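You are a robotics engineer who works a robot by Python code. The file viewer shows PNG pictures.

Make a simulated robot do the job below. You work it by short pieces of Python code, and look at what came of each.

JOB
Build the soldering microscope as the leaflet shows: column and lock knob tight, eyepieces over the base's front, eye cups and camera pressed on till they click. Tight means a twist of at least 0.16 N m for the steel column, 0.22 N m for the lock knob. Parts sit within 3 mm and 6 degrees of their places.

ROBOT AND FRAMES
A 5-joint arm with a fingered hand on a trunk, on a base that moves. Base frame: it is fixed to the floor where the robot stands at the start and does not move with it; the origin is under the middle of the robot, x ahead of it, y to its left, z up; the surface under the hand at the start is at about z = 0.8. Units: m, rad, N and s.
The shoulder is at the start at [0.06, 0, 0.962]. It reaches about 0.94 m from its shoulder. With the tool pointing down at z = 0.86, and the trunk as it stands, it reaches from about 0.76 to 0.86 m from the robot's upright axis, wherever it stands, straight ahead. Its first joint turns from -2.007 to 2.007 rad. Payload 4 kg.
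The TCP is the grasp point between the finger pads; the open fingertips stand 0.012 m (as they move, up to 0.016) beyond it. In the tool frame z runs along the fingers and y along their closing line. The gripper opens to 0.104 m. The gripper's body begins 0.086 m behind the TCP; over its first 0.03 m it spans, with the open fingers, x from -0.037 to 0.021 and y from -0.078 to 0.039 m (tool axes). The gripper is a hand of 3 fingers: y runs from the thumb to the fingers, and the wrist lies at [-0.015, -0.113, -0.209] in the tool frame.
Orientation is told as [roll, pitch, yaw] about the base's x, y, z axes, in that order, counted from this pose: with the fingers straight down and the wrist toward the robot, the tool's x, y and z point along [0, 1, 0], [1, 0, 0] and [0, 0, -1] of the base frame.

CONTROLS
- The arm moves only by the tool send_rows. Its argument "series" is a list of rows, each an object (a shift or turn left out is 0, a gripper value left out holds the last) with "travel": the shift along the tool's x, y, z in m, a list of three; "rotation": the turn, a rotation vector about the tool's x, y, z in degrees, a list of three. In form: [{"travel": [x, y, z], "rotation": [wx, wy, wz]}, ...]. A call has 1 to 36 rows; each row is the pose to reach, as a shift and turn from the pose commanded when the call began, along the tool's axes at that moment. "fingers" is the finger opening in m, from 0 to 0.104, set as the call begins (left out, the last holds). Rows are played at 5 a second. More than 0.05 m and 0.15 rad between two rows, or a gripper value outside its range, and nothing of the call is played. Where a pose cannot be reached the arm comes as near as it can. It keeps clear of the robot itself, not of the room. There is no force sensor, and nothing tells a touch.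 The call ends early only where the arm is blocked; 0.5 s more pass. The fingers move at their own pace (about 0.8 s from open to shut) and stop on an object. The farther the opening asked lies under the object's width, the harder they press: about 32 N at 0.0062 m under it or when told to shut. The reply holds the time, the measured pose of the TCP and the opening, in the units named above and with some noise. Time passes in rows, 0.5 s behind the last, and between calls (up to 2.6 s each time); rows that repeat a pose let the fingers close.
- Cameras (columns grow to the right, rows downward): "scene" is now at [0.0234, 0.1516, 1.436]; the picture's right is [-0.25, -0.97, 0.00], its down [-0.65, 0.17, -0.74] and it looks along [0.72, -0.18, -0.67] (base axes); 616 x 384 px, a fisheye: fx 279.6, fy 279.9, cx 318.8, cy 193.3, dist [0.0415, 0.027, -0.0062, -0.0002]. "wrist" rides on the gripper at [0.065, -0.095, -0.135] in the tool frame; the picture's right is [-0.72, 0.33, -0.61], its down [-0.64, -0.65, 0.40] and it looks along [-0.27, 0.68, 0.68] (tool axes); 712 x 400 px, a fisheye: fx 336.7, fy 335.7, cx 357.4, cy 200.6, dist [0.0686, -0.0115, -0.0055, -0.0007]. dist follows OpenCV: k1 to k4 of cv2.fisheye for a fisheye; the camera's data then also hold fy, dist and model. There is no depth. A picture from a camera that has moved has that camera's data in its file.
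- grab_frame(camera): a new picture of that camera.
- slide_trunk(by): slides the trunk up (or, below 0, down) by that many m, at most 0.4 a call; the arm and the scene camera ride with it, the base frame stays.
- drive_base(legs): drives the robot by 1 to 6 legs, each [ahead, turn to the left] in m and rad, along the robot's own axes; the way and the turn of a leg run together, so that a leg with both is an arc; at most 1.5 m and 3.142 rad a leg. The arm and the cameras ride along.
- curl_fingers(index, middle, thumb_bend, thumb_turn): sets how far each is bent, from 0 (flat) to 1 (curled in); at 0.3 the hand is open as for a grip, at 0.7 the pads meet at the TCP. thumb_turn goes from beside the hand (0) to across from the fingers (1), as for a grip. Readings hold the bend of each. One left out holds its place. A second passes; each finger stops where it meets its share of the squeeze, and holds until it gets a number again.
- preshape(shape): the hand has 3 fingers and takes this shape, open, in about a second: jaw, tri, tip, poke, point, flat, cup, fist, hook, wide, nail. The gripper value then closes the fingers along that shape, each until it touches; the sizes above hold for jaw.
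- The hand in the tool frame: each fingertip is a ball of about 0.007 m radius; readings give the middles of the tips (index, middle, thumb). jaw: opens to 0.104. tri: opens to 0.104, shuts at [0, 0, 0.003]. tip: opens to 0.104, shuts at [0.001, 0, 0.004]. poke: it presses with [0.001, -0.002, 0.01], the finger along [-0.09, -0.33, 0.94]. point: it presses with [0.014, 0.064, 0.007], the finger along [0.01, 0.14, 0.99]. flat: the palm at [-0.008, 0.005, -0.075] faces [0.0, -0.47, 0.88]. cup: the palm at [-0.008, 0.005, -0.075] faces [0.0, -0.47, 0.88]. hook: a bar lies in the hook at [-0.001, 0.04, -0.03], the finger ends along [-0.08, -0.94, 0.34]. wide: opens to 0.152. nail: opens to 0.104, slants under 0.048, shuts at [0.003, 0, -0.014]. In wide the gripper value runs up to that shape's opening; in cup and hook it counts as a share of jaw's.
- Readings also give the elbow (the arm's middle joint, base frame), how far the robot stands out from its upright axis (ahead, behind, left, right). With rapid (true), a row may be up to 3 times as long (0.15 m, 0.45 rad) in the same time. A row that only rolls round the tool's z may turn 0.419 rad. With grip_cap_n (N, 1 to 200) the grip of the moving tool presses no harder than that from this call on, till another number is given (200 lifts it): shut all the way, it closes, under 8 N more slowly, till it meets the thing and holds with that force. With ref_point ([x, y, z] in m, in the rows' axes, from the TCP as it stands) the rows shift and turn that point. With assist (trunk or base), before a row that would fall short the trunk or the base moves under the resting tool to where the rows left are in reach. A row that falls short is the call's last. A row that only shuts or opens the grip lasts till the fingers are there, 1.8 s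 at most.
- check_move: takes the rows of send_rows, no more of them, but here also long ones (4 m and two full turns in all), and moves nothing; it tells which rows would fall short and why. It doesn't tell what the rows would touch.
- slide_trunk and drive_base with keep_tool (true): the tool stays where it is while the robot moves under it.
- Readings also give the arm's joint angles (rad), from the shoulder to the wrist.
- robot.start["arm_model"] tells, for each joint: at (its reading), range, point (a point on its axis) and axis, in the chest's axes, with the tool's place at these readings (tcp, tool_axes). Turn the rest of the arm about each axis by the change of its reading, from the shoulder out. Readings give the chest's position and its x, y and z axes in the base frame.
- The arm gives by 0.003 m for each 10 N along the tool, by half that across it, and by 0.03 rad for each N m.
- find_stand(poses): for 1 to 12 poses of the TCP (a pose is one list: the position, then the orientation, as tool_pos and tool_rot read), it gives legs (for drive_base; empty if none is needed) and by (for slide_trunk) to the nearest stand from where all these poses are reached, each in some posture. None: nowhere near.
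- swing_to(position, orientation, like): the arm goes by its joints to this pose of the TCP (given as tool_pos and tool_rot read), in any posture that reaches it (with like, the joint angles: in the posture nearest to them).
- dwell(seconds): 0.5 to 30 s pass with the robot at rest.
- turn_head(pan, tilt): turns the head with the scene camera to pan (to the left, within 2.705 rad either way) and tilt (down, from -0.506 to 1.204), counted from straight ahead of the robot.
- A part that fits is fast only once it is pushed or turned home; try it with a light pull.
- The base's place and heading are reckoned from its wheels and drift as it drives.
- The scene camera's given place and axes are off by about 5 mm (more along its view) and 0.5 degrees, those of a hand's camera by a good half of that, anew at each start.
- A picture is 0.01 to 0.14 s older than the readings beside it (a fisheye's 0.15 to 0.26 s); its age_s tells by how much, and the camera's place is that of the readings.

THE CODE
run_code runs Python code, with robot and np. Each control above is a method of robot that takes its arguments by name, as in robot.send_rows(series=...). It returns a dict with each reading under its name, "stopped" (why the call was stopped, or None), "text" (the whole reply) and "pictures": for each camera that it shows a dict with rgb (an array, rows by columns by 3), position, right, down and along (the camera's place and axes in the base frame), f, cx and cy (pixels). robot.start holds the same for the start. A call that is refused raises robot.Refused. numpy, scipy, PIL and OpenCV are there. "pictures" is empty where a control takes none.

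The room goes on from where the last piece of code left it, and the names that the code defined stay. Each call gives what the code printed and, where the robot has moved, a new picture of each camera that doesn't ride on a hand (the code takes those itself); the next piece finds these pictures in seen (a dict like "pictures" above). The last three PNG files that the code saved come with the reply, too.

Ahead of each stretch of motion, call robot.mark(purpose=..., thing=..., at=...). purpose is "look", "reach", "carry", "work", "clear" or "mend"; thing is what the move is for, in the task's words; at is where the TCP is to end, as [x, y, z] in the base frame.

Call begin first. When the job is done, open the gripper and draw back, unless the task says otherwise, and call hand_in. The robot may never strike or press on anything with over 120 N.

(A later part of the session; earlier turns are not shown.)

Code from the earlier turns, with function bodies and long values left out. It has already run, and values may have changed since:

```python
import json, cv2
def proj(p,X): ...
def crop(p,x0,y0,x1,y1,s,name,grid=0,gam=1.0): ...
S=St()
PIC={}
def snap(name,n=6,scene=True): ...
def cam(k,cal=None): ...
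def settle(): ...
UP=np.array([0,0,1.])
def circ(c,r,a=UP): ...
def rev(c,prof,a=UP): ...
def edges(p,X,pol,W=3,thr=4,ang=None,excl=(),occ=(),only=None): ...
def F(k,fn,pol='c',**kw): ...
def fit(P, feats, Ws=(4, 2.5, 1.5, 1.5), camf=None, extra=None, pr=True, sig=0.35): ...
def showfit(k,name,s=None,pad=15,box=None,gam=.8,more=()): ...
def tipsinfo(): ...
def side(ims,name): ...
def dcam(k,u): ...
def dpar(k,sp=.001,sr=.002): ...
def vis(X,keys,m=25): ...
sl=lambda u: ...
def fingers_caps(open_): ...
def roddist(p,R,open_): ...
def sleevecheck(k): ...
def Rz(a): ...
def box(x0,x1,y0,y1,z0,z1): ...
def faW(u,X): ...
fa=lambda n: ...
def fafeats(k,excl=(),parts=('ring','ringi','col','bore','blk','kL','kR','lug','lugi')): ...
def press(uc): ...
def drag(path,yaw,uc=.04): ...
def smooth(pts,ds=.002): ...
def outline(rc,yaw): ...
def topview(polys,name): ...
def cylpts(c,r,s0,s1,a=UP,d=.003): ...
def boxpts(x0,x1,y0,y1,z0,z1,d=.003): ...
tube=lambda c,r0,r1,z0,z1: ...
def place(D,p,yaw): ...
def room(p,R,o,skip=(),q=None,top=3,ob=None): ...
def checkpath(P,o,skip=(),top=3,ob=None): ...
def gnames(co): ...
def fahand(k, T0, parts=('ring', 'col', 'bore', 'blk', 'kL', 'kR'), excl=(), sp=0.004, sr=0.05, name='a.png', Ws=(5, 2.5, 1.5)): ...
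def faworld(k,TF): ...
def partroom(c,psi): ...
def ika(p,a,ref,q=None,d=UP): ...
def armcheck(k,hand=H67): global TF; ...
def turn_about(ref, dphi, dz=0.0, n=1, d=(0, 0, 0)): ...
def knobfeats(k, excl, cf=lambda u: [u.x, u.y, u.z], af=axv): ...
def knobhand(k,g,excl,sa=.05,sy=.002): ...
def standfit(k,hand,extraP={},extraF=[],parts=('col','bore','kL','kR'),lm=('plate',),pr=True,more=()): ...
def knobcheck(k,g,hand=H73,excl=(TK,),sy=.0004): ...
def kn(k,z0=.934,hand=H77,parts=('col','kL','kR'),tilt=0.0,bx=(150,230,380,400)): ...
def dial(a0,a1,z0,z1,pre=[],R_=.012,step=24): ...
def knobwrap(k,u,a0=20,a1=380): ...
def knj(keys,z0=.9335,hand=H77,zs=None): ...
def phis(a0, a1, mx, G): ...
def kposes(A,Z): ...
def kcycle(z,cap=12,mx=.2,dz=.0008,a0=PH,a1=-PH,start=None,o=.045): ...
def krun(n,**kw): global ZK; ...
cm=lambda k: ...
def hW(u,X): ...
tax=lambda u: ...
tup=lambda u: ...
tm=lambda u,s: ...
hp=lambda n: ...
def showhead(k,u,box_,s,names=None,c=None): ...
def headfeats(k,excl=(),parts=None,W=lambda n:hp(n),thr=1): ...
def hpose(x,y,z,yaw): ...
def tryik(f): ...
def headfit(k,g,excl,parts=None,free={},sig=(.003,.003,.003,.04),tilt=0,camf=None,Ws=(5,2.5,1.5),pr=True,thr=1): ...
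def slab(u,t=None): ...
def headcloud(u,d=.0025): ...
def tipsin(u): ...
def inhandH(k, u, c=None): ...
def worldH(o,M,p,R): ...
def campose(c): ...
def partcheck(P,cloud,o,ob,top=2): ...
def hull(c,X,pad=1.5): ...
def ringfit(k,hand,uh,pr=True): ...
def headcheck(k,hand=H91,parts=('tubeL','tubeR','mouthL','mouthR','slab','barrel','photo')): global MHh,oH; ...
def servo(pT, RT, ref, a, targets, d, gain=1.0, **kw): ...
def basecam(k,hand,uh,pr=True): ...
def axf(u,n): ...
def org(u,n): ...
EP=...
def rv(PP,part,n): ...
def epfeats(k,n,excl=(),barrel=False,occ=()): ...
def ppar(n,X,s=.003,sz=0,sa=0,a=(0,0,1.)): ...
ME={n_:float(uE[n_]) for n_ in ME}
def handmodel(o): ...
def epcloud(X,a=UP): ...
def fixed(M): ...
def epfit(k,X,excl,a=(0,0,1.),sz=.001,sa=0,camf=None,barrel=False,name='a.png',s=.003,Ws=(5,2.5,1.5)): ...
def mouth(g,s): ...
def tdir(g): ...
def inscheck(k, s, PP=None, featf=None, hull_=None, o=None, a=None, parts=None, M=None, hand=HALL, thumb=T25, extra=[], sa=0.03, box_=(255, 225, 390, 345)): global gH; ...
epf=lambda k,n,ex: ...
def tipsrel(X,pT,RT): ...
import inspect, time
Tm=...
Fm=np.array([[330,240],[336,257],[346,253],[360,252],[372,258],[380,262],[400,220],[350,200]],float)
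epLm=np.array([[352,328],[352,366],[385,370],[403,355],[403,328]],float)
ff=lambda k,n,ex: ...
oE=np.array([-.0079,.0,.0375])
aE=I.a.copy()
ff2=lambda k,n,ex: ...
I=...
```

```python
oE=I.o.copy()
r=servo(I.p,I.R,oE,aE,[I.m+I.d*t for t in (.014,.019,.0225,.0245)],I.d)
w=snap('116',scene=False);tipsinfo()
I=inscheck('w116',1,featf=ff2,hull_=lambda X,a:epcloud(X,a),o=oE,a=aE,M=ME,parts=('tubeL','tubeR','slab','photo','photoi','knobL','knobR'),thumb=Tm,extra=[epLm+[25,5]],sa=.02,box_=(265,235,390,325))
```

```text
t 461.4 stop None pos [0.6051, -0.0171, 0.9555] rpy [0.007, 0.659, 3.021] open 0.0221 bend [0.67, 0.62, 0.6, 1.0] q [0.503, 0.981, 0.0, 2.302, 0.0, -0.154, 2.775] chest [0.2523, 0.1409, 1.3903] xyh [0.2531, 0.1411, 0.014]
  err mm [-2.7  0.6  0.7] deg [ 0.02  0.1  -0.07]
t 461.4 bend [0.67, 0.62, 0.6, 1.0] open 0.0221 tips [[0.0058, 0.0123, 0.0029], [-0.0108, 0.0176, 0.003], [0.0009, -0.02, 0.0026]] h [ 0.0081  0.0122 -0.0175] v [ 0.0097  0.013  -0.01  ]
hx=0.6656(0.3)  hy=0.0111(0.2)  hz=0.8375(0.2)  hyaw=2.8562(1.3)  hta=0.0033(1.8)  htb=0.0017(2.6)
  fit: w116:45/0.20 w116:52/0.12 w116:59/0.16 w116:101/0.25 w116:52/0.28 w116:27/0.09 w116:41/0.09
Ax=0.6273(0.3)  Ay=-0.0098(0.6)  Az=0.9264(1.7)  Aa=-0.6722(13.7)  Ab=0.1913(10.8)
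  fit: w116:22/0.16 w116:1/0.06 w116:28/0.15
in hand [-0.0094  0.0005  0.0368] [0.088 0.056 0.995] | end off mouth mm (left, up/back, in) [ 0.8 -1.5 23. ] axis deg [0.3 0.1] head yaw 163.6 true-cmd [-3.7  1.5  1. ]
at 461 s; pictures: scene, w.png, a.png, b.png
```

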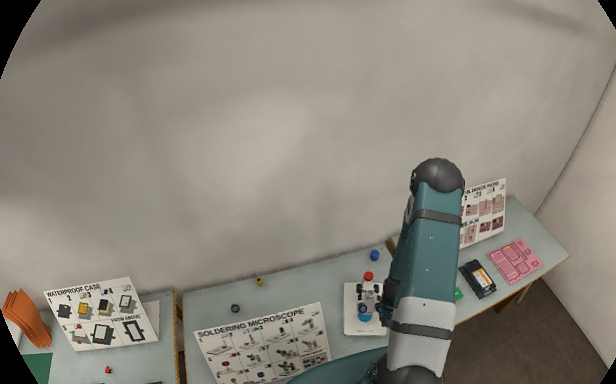

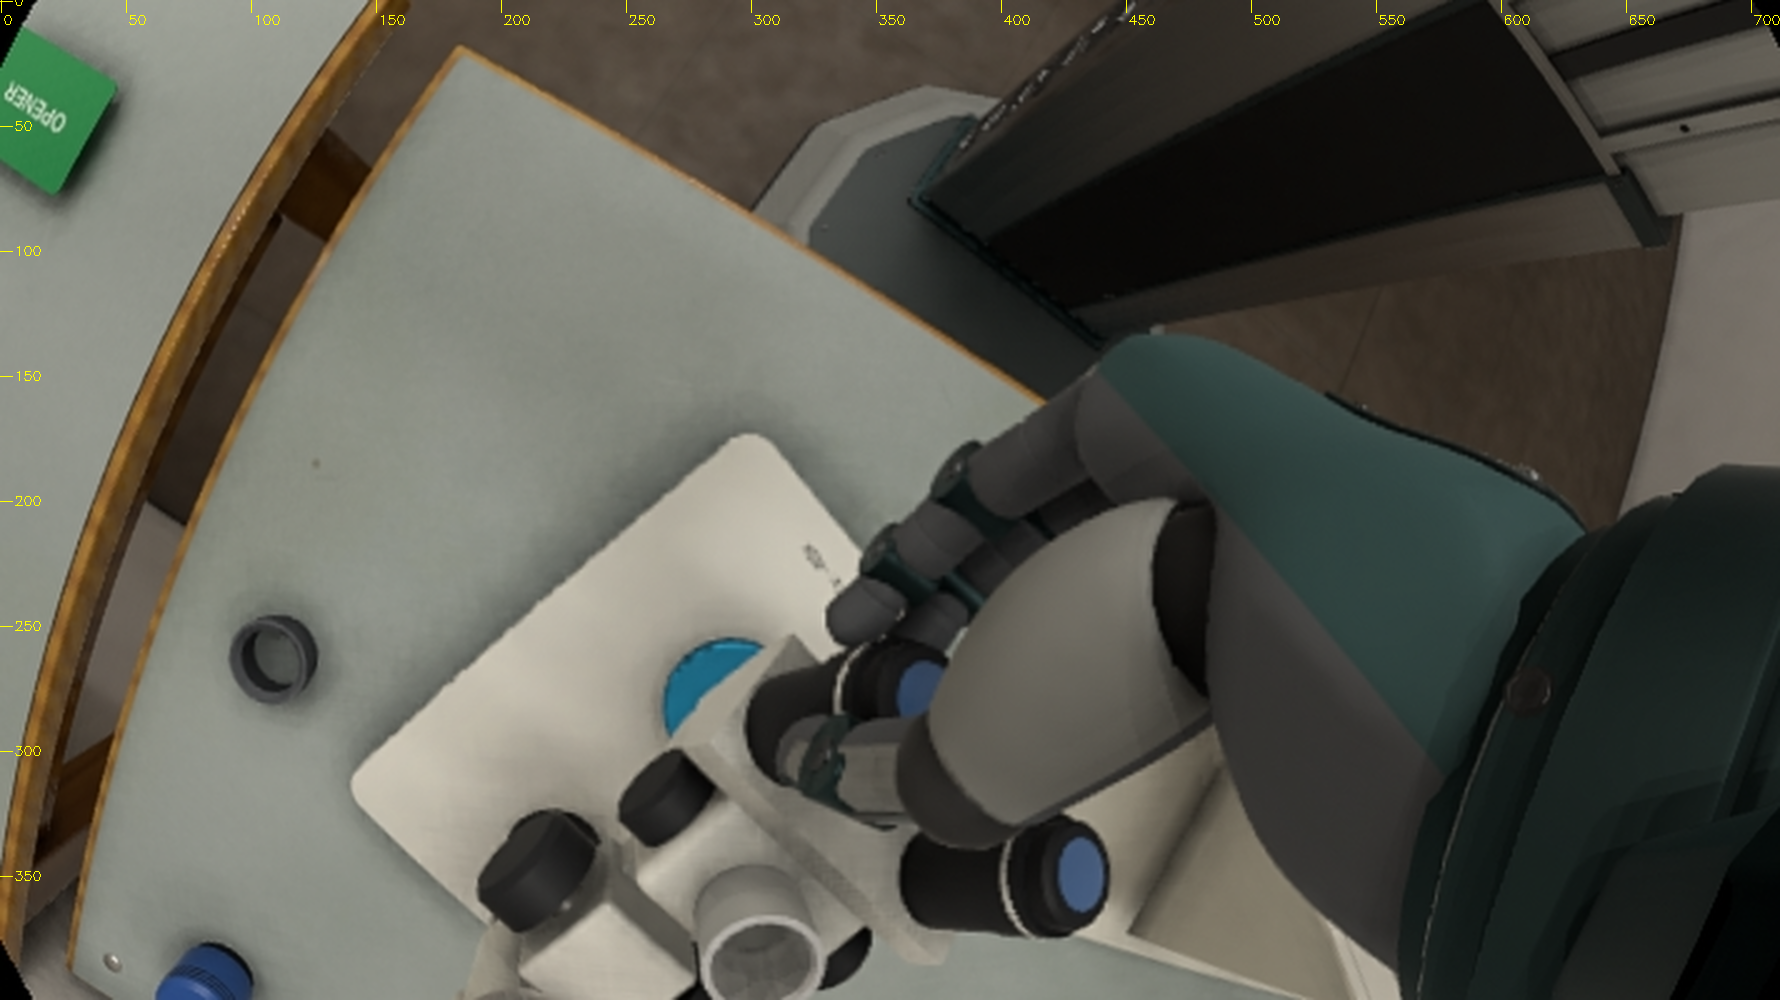

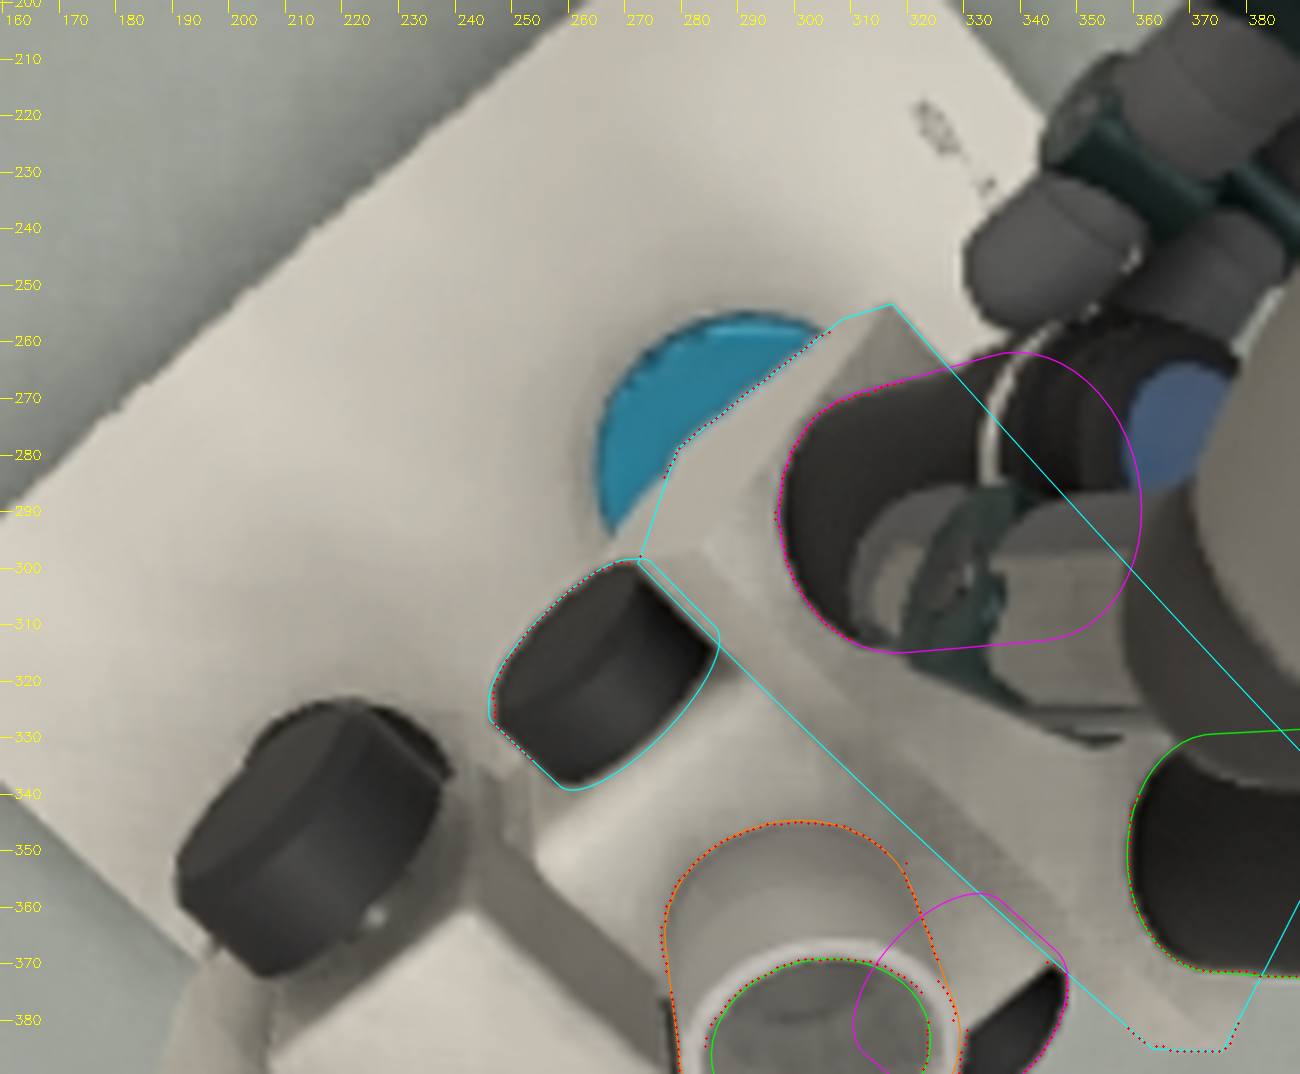

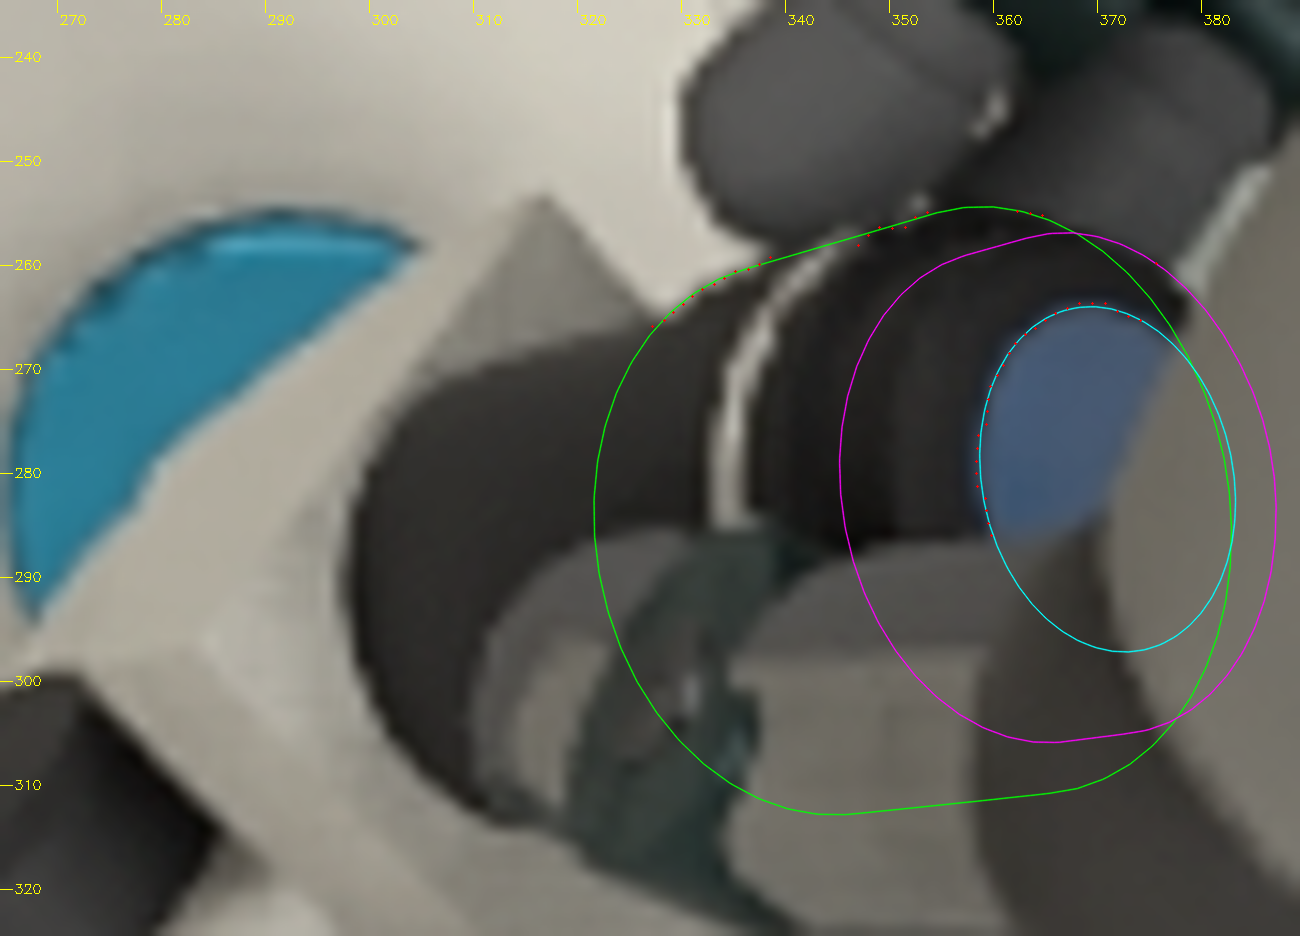

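```python
print([k for k in PIC])
from PIL import Image,ImageDraw
def tiles(items,name='a.png',half=.035,sz=380,cols=4,gam=.6):
    T=[]
    for k,X in items:
        c=cam(k);u=proj(c,np.array([X],float))[0];dist=np.linalg.norm(np.array(X)-c['position']);h=max(12,int(half/dist*c['f']))
        im=Image.fromarray(np.clip(PIC[k]['rgb'],0,255).astype(np.uint8)).crop((int(u[0])-h,int(u[1])-h,int(u[0])+h,int(u[1])+h)).resize((sz,sz),Image.BICUBIC)
        a=np.array(im)/255.;a=(a/max(.3,np.percentile(a,99)))**gam;im=Image.fromarray((np.clip(a,0,1)*255).astype(np.uint8))
        v=(np.array(X)-c['position'])/dist
        ImageDraw.Draw(im).text((3,3),'%s (%d,%d) d%.2f el%.0f'%(k,u[0],u[1],dist,np.degrees(np.arcsin(-v[2]))),fill=(255,255,0));T.append(im)
    W_=Image.new('RGB',(sz*cols,sz*((len(T)+cols-1)//cols)))
    for i,t in enumerate(T): W_.paste(t,(sz*(i%cols),sz*(i//cols)))
    W_.save(name)
c1=[.755,-.172,.77];c2=[.82,.53,.77]
tiles([(k,c1) for k in ('w77','w78','w100','w112','w116')]+[(k,c2) for k in ('w86','w87','w88','w92','w102','w103','w104')])
```

```text
['w0', 's0', 'w1', 's1', 'w2', 's2', 'w3', 's3', 'w3b', 's3b', 's4', 'w5', 's5', 'w6', 's6', 'w7', 's7', 'w8', 's8', 'w9', 's9', 'w10', 's10', 'w11', 's11', 'w12', 's12', 'w13', 's13', 'w14', 's14', 'w15', 's15', 'w16', 's16', 'w17', 's17', 'w18', 's18', 'w19', 's19', 'w20', 's20', 'w21', 's21', 'w22', 's22', 'w23', 's23', 'w24', 's24', 'w25', 's25', 'w26', 's26', 'w27', 's27', 'w28', 's28', 'w29', 's29', 'w30', 's30', 'w31', 's31', 'w32', 's32', 'w33', 's33', 'w34', 's34', 'w35', 's35', 'w36', 's36', 'w37', 's37', 'w40', 's40', 'w41', 's41', 'w42', 's42', 'w43', 'w44', 's44', 'w45', 'w46', 's46', 'w47', 's47', 'w48', 'w49', 'w50', 's50', 'w51', 'w52', 'w53', 'w54', 's54', 'w55', 'w56', 's56', 'w57', 'w58', 's58',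 'w59', 's59', 'w60', 'w61', 'w62', 's62', 'w63', 's63', 'w64', 'w65', 's65', 'w66', 's66', 'w67', 's67', 'w68', 'w69', 'w70', 'w71', 's71', 'w72', 'w73', 's73', 'w74', 'w75', 'w76', 's76', 'w77', 'w78', 'w79', 'w80', 'w81', 'w82', 'w83', 'w84', 'w85', 's85', 'w86', 's86', 'w87', 's87', 'w88', 'w89', 's89', 'w90', 's90', 'w91', 'w92', 'w93', 's93', 'w94', 'w95', 'w96', 'w97', 'w98', 's98', 'w99', 's99', 'w100', 'w101', 'w102', 's102', 'w103', 'w104', 'w105', 'w106', 's106', 'w107', 's107', 'w108', 'w109', 'w110', 'w111', 's111', 'w112', 's112', 'w113', 'w114', 'w115', 'w116']
at 461 s; pictures: a.png
```

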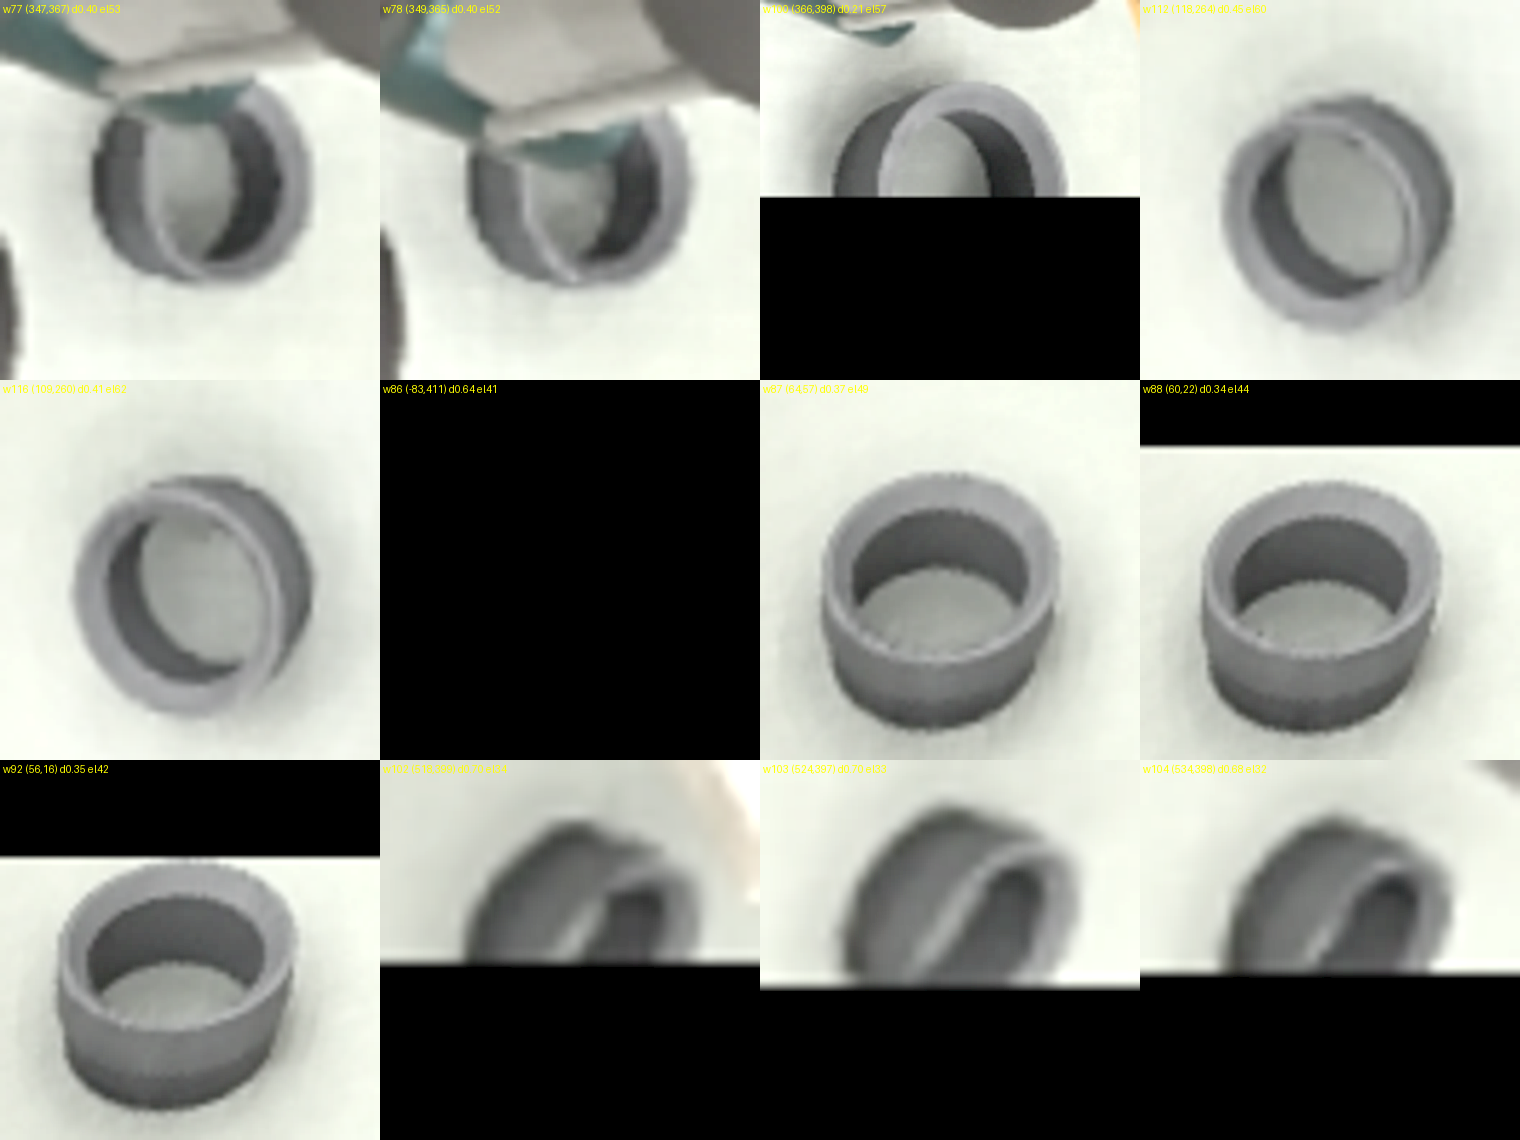

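```python
print(vis([.57,.32,.86],list(PIC),m=30))
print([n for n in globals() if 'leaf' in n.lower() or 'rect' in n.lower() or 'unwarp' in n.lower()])
import os;print([f for f in os.listdir('.') if f.endswith('.png')])
```

```text
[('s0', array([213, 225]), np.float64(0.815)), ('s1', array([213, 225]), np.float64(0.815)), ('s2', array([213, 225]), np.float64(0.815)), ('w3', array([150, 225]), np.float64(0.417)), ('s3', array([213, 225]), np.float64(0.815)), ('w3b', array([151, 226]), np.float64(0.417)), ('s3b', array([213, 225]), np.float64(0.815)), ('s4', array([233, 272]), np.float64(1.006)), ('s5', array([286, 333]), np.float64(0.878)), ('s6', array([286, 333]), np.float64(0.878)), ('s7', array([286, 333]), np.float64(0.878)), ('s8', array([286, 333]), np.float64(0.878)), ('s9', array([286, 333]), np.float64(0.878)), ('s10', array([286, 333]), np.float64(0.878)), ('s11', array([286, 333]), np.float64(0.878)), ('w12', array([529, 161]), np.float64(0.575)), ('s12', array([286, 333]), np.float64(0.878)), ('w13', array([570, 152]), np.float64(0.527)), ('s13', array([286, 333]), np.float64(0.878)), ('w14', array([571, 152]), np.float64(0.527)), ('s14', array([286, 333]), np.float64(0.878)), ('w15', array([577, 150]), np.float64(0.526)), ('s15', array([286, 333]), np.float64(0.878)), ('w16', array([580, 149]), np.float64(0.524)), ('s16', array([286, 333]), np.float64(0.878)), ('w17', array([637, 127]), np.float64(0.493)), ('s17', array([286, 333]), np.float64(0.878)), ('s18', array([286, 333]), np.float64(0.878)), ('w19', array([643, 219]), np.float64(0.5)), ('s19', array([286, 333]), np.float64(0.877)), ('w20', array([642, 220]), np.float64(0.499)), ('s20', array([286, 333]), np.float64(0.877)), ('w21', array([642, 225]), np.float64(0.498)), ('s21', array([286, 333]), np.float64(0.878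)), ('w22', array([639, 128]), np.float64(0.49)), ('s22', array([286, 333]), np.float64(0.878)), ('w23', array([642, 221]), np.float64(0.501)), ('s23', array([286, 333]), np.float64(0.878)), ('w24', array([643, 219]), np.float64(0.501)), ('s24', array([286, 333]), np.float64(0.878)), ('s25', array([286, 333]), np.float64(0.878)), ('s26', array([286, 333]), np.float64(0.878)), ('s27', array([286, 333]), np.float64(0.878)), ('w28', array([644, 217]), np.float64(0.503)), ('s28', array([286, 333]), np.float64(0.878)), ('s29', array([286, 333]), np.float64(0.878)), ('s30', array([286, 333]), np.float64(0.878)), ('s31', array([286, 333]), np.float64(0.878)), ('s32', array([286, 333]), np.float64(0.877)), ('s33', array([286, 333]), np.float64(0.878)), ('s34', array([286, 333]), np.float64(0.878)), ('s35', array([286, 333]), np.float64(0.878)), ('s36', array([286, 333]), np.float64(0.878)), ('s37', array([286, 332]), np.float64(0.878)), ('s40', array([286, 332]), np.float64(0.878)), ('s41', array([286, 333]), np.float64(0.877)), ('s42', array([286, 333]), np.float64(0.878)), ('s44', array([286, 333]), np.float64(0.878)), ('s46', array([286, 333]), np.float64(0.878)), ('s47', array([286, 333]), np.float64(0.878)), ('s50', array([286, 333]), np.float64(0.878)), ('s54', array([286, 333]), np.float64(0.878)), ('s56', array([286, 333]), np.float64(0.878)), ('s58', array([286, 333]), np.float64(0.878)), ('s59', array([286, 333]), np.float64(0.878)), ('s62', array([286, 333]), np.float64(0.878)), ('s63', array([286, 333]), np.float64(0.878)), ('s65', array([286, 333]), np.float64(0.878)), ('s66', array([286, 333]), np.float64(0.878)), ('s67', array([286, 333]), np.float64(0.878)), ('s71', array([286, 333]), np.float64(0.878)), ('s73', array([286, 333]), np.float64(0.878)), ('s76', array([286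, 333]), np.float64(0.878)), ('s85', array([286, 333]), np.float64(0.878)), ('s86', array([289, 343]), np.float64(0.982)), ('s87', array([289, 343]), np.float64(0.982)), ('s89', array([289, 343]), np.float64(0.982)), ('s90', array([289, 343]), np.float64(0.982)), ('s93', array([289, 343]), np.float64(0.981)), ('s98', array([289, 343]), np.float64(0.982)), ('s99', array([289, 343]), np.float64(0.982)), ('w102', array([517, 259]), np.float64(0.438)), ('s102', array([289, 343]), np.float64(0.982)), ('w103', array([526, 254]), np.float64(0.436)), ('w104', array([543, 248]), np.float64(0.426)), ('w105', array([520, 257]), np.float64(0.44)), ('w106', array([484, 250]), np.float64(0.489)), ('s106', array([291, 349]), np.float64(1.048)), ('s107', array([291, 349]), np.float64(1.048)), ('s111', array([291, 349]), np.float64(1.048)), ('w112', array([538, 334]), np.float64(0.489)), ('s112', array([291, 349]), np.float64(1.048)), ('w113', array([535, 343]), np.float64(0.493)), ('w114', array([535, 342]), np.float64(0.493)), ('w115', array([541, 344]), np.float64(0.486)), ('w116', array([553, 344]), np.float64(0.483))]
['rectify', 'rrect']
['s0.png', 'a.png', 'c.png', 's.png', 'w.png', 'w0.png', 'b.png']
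at 461 s; pictures: none, as the robot has not moved
```

```python
crop(PIC['w3b'],20,60,330,400,4.5,'a.png',20)
```

```text
at 461 s; pictures: a.png
```

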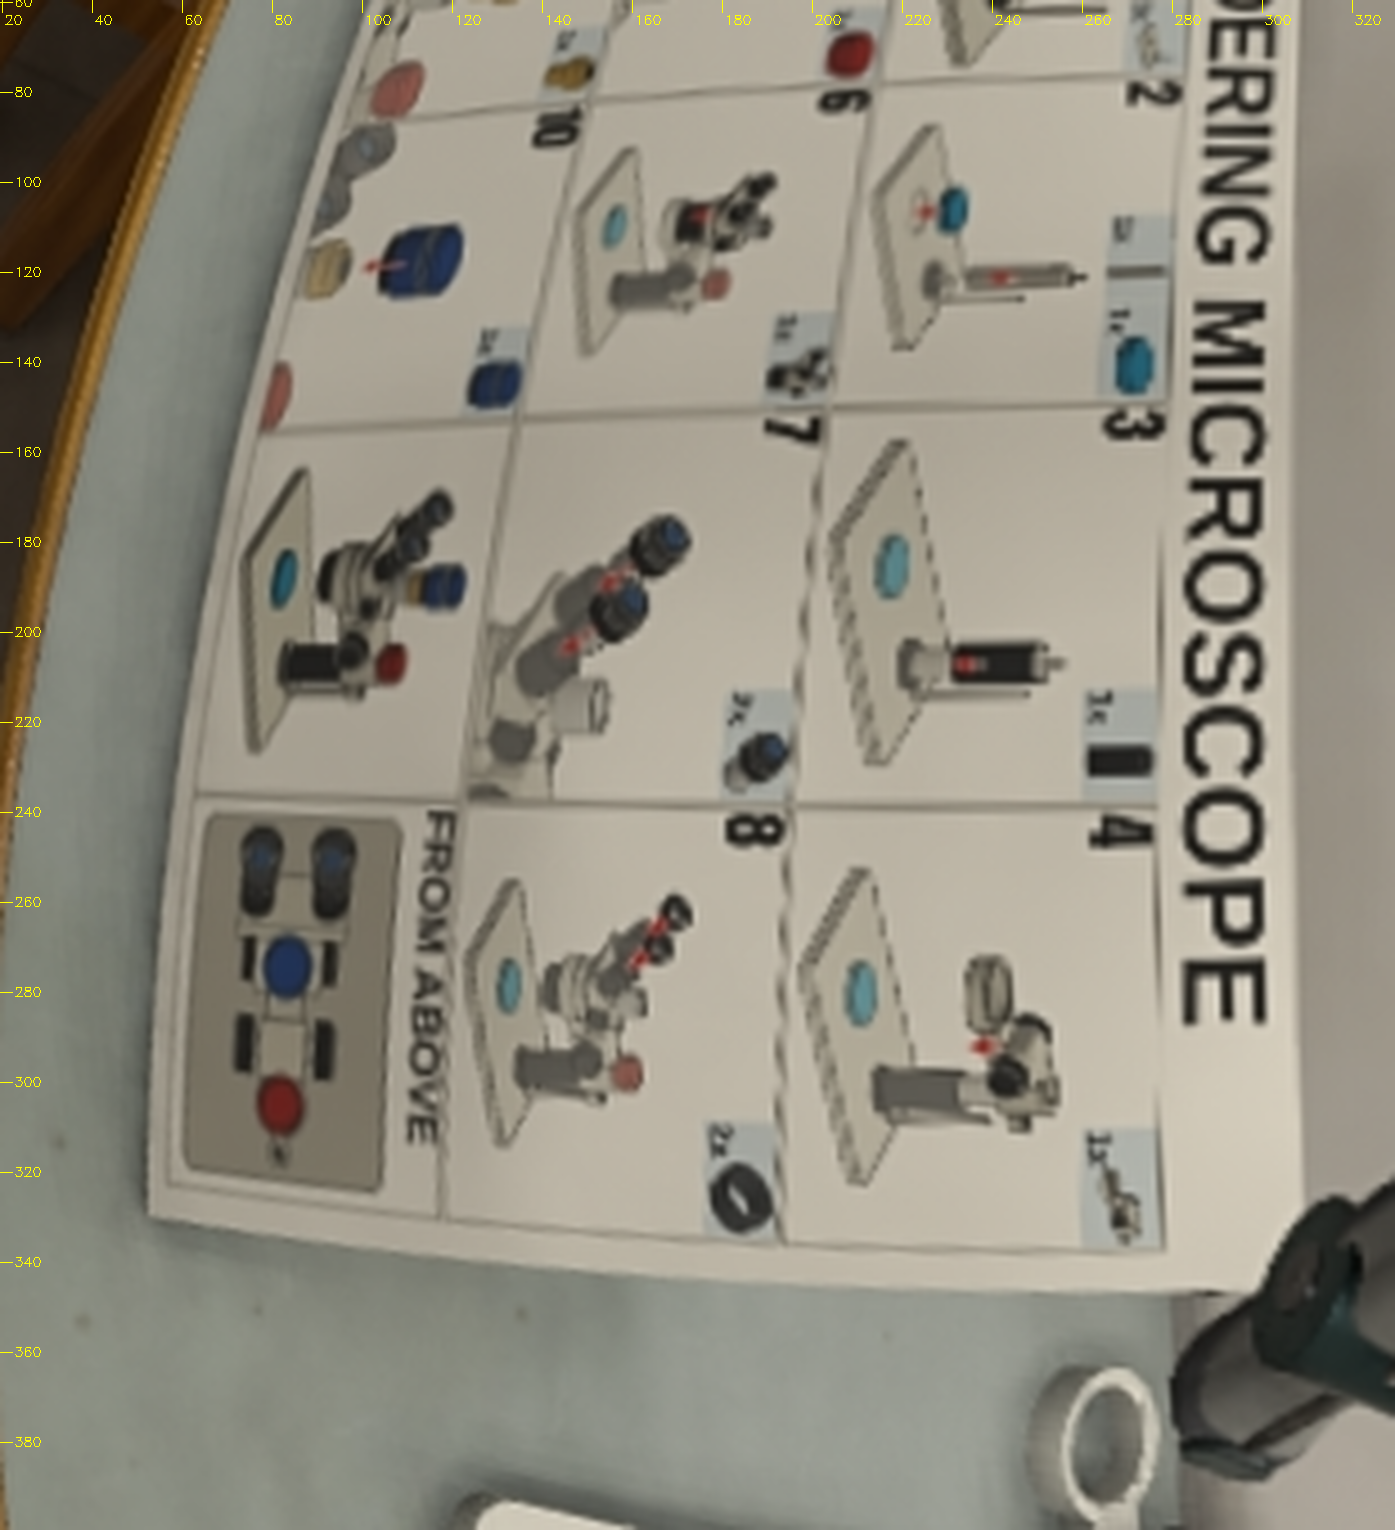

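```python
def zoom(k,box,s,gam=.5,lo=None,hi=None,rot=0):
    x0,y0,x1,y1=box;im=PIC[k]['rgb'][y0:y1,x0:x1].astype(np.float32);im=cv2.resize(im,None,fx=s,fy=s,interpolation=cv2.INTER_CUBIC)
    lo=im.min() if lo is None else lo;hi=im.max() if hi is None else hi
    return np.ascontiguousarray(np.rot90((255*np.clip((im-lo)/(hi-lo),0,1)**gam).astype(np.uint8),rot))
side([zoom('w3b',(172,312,196,338),24,1,20,90,1),zoom('w3b',(152,254,178,282),24,1,10,120,1),zoom('w3b',(98,164,126,196),20,1,10,100,1)],'a.png')
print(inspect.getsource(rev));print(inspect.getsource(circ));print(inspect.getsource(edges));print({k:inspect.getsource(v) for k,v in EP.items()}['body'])
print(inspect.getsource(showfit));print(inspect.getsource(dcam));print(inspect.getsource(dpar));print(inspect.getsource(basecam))
```

```text
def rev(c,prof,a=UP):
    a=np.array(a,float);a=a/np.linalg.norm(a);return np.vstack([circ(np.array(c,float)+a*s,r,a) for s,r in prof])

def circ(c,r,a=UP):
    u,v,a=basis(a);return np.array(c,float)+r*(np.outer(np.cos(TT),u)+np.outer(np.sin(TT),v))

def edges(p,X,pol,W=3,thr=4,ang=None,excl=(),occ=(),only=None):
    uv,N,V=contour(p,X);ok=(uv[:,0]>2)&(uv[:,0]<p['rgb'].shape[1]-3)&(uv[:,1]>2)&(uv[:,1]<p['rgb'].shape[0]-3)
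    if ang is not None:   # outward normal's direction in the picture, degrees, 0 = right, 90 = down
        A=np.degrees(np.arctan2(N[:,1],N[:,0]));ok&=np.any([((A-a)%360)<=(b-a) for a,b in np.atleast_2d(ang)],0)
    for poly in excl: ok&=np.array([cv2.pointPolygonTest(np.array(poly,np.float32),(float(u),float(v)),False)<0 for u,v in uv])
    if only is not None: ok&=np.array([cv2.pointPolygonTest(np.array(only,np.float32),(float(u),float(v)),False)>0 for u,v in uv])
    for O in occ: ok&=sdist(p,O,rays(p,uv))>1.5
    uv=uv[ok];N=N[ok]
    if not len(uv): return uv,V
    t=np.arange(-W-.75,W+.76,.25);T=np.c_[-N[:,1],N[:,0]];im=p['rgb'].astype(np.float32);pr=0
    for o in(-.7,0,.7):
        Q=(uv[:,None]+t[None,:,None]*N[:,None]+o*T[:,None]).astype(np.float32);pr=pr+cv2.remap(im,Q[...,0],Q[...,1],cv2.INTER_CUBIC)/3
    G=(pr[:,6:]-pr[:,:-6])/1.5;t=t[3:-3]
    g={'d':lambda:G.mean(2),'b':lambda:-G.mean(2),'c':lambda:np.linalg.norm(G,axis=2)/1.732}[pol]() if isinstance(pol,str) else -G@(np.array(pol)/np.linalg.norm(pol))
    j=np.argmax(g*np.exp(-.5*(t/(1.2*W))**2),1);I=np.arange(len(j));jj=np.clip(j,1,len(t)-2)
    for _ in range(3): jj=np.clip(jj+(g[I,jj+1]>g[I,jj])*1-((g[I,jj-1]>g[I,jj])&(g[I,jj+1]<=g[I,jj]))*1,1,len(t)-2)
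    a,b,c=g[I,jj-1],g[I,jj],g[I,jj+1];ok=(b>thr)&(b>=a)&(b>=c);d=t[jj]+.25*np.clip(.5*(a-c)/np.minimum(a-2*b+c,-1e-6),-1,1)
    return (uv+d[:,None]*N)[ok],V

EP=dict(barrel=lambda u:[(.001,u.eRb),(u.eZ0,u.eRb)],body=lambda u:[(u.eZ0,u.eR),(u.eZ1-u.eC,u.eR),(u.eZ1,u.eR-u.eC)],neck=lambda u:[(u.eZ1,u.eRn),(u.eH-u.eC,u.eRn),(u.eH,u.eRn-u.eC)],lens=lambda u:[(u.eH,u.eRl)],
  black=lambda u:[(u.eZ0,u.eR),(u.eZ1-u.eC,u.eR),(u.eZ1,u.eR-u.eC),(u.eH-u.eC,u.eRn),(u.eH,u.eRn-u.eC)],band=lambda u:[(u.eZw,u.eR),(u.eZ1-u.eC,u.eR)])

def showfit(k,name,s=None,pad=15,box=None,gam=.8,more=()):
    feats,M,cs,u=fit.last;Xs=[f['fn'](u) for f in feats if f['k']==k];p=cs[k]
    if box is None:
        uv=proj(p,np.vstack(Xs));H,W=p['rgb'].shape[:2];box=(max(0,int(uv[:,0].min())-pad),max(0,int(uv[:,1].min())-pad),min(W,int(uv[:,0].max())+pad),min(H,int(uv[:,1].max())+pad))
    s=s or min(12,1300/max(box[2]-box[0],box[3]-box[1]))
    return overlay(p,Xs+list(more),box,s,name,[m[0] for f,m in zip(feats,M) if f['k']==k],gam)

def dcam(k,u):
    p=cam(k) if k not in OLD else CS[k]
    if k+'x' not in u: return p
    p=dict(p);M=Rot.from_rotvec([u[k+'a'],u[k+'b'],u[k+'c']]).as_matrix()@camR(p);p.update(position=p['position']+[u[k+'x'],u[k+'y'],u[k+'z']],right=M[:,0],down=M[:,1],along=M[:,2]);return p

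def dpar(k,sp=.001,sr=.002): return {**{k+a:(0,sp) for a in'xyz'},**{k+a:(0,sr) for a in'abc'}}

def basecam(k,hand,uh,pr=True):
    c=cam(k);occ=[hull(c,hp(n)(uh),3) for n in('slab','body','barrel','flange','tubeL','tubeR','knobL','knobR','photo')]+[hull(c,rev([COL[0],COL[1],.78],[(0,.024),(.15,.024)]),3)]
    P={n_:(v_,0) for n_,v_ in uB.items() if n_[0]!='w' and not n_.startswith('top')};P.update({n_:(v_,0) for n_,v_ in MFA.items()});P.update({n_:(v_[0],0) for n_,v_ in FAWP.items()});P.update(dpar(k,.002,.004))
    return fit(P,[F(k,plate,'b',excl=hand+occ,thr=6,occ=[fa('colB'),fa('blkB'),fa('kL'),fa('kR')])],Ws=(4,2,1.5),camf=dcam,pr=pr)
at 461 s; pictures: a.png
```

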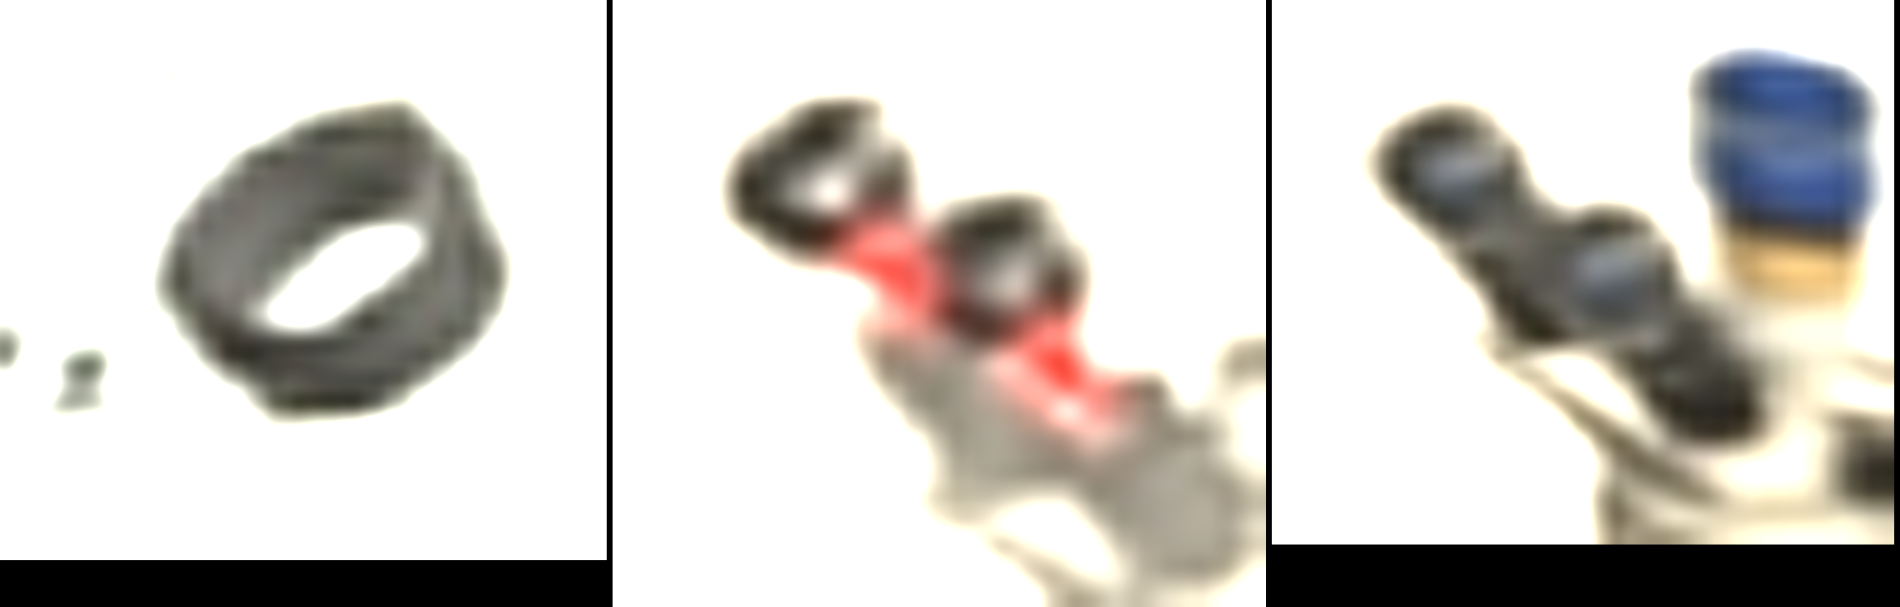

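```python
MC=dict(cR1=.0185,cZ1=.008,cR2=.020,cH=.019,cRi=.0155,cZ2=.014,cR3=.019)
CP=dict(low=lambda u:[(0,u.cR1),(u.cZ1,u.cR1)],up=lambda u:[(u.cZ1,u.cR2),(u.cH,u.cR2)],top=lambda u:[(u.cH,u.cR2)],lip=lambda u:[(u.cZ2,u.cRi)],bot=lambda u:[(0,u.cRi)],rim=lambda u:[(u.cH,u.cR3)])
def farang(k,X,a=UP,half=55):
    c=cam(k);v=np.array(X)-c['position'];v=v-a*(v@a);v/=np.linalg.norm(v);u=proj(c,np.array([X,X+.005*v]));t=np.degrees(np.arctan2(*(u[1]-u[0])[::-1]));return [t-half,t+half]
def cupfeats(k,n,X,excl=(),a=UP,bot=True):
    L,U=rv(CP,'low',n),rv(CP,'up',n);X=np.array(X,float)
    ft=[F(k,L,'d',thr=4,excl=excl,occ=[U]),F(k,U,'d',thr=4,excl=excl,occ=[L]),F(k,rv(CP,'lip',n),'d',thr=2.5,excl=excl,ang=farang(k,X,a,70))]
    if bot: ft.append(F(k,rv(CP,'bot',n),'b',thr=4,excl=excl,ang=farang(k,X,a,40)))
    return ft
P={n:(v,.003 if n not in('cZ1','cR3') else 0) for n,v in MC.items()}
ft=[];VW=[('w87','B',c2,[]),('w88','C',c2,[]),('w92','D',c2,[]),('w112','E',c1,[]),('w116','G',c1,[]),('w100','H',c1,[]),('w106','J',c1,[])]
VW=[v for v in VW if v[0]!='w106']
for k,n,X,ex in VW:
    P.update(ppar(n,[X[0],X[1],.76],.005,0));ft+=cupfeats(k,n,X,ex)
t0=time.time();u=fit(P,ft,Ws=(5,3,2,1.5));print(time.time()-t0)
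side([showfit(k,'b.png',s=None,pad=6) for k,_,_,_ in VW[:3]],'a.png');side([showfit(k,'b.png',s=None,pad=6) for k,_,_,_ in VW[3:]],'b.png')
```

```text
cR1=0.0168(0.2)  cR2=0.0184(0.1)  cH=0.0183(0.3)  cRi=0.0150(0.2)  cZ2=0.0231(0.2)  Bx=0.8164(0.1)  By=0.5263(0.3)  Cx=0.8153(0.1)  Cy=0.5243(0.3)  Dx=0.8154(0.1)  Dy=0.5254(0.3)  Ex=0.7565(0.2)  Ey=-0.1707(0.2)  Gx=0.7576(0.2)  Gy=-0.1707(0.2)  Hx=0.7555(0.1)  Hy=-0.1716(0.2)
  fit: w87:26/0.05 w87:54/0.09 w87:27/0.51 w87:17/0.06 w88:31/0.05 w88:59/0.09 w88:20/0.68 w88:19/0.11 w92:31/0.06 w92:41/0.09 w92:11/0.46 w92:18/0.08 w112:9/0.02 w112:38/0.11 w112:20/0.44 w112:14/0.17 w116:8/0.05 w116:44/0.07 w116:22/0.64 w116:15/0.21 w100:19/0.06 w100:53/0.14 w100:20/0.23 w100:15/0.30
28.285932302474976
at 461 s; pictures: a.png, b.png
```

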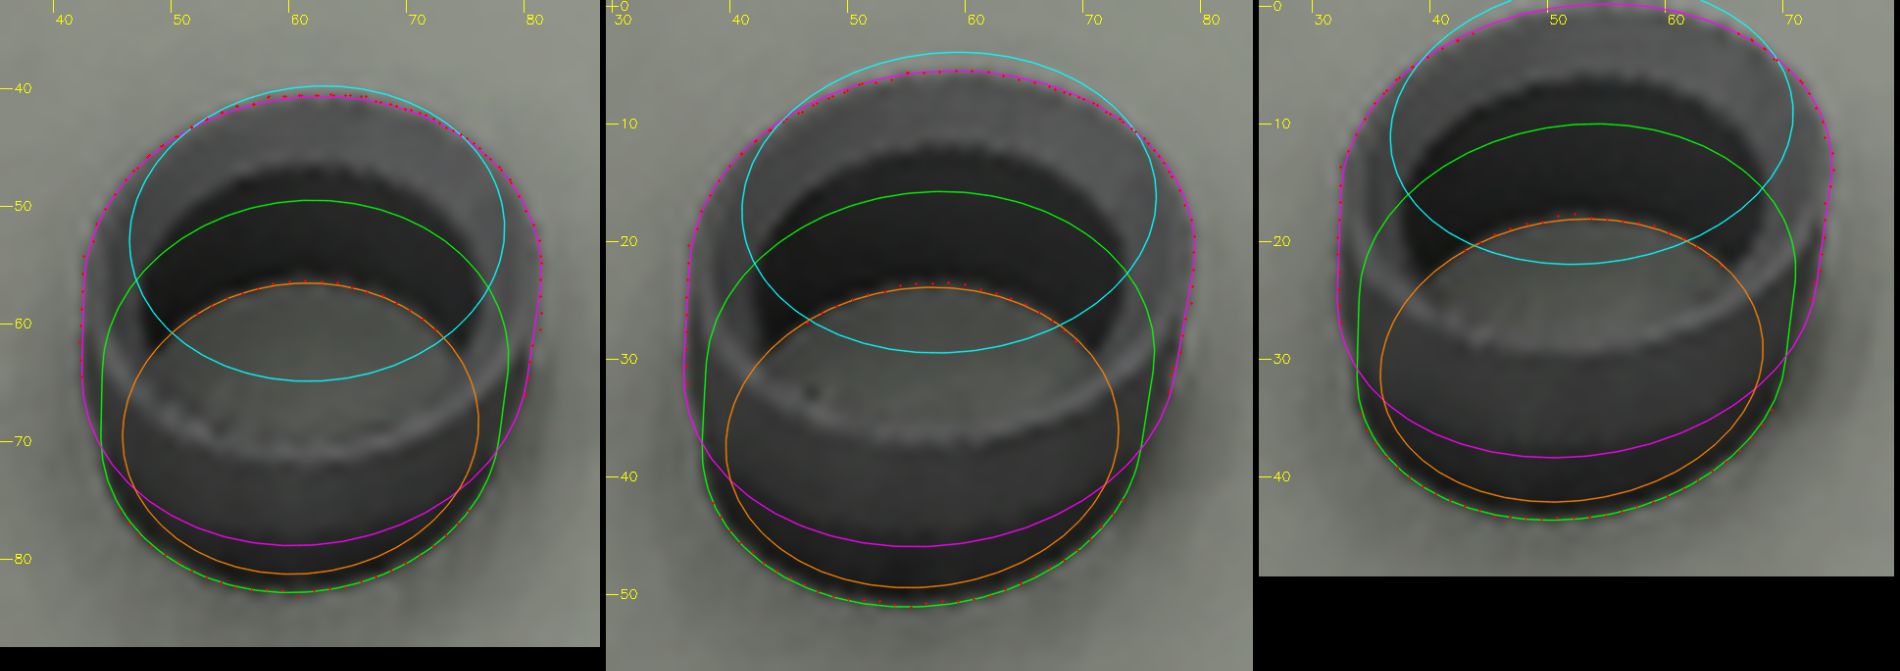

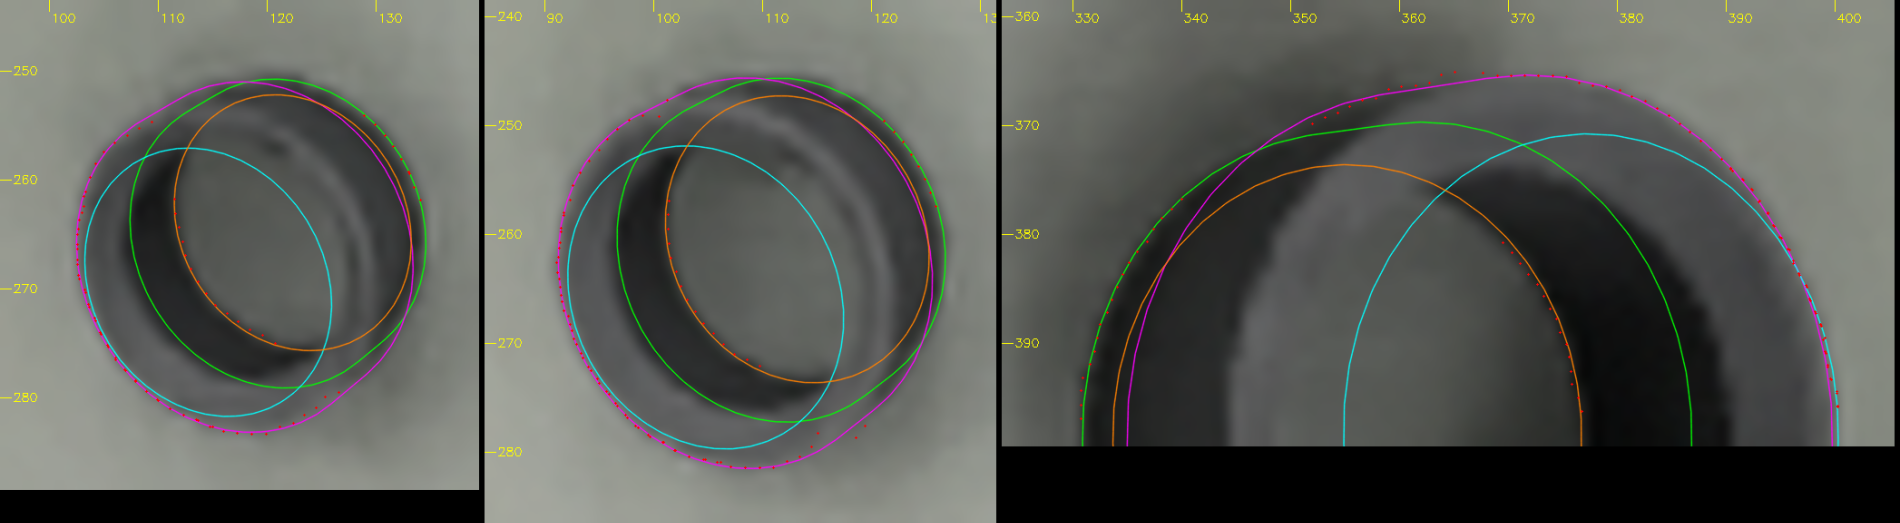

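```python
MC=dict(cR1=.0168,cZ1=.008,cR2=.0184,cH=.0183,cRi=.0137,cZ2=.015,cR3=.0175,cZb=.002,cRb=.0137)
CP['bot']=lambda u:[(u.cZb,u.cRb)]
P={n:(v,.002 if n not in('cR3',) else 0) for n,v in MC.items()}
ft=[]
for k,n,X,ex in VW:
    P.update(ppar(n,org(u,n),.003,0));ft+=cupfeats(k,n,X,ex)
u=fit(P,ft,Ws=(2,1.5,1.5))
side([showfit(k,'b.png',s=None,pad=6) for k,_,_,_ in VW[:3]],'a.png');side([showfit(k,'b.png',s=None,pad=6) for k,_,_,_ in VW[3:]],'b.png')
```

```text
cR1=0.0169(0.2)  cZ1=0.0090(1.4)  cR2=0.0185(0.1)  cH=0.0180(0.3)  cRi=0.0137(0.2)  cZ2=0.0152(0.4)  cZb=0.0011(0.5)  cRb=0.0139(0.4)  Bx=0.8165(0.1)  By=0.5266(0.2)  Cx=0.8154(0.1)  Cy=0.5245(0.3)  Dx=0.8155(0.1)  Dy=0.5255(0.3)  Ex=0.7565(0.2)  Ey=-0.1708(0.2)  Gx=0.7577(0.2)  Gy=-0.1709(0.2)  Hx=0.7554(0.1)  Hy=-0.1718(0.2)
  fit: w87:29/0.08 w87:49/0.07 w87:25/0.07 w87:15/0.05 w88:34/0.05 w88:56/0.07 w88:28/0.05 w88:17/0.05 w92:33/0.05 w92:37/0.06 w92:25/0.05 w92:18/0.05 w112:15/0.06 w112:37/0.12 w112:21/0.07 w112:13/0.08 w116:16/0.07 w116:41/0.09 w116:23/0.04 w116:14/0.05 w100:22/0.04 w100:50/0.11 w100:23/0.11 w100:13/0.06
at 461 s; pictures: a.png, b.png
```

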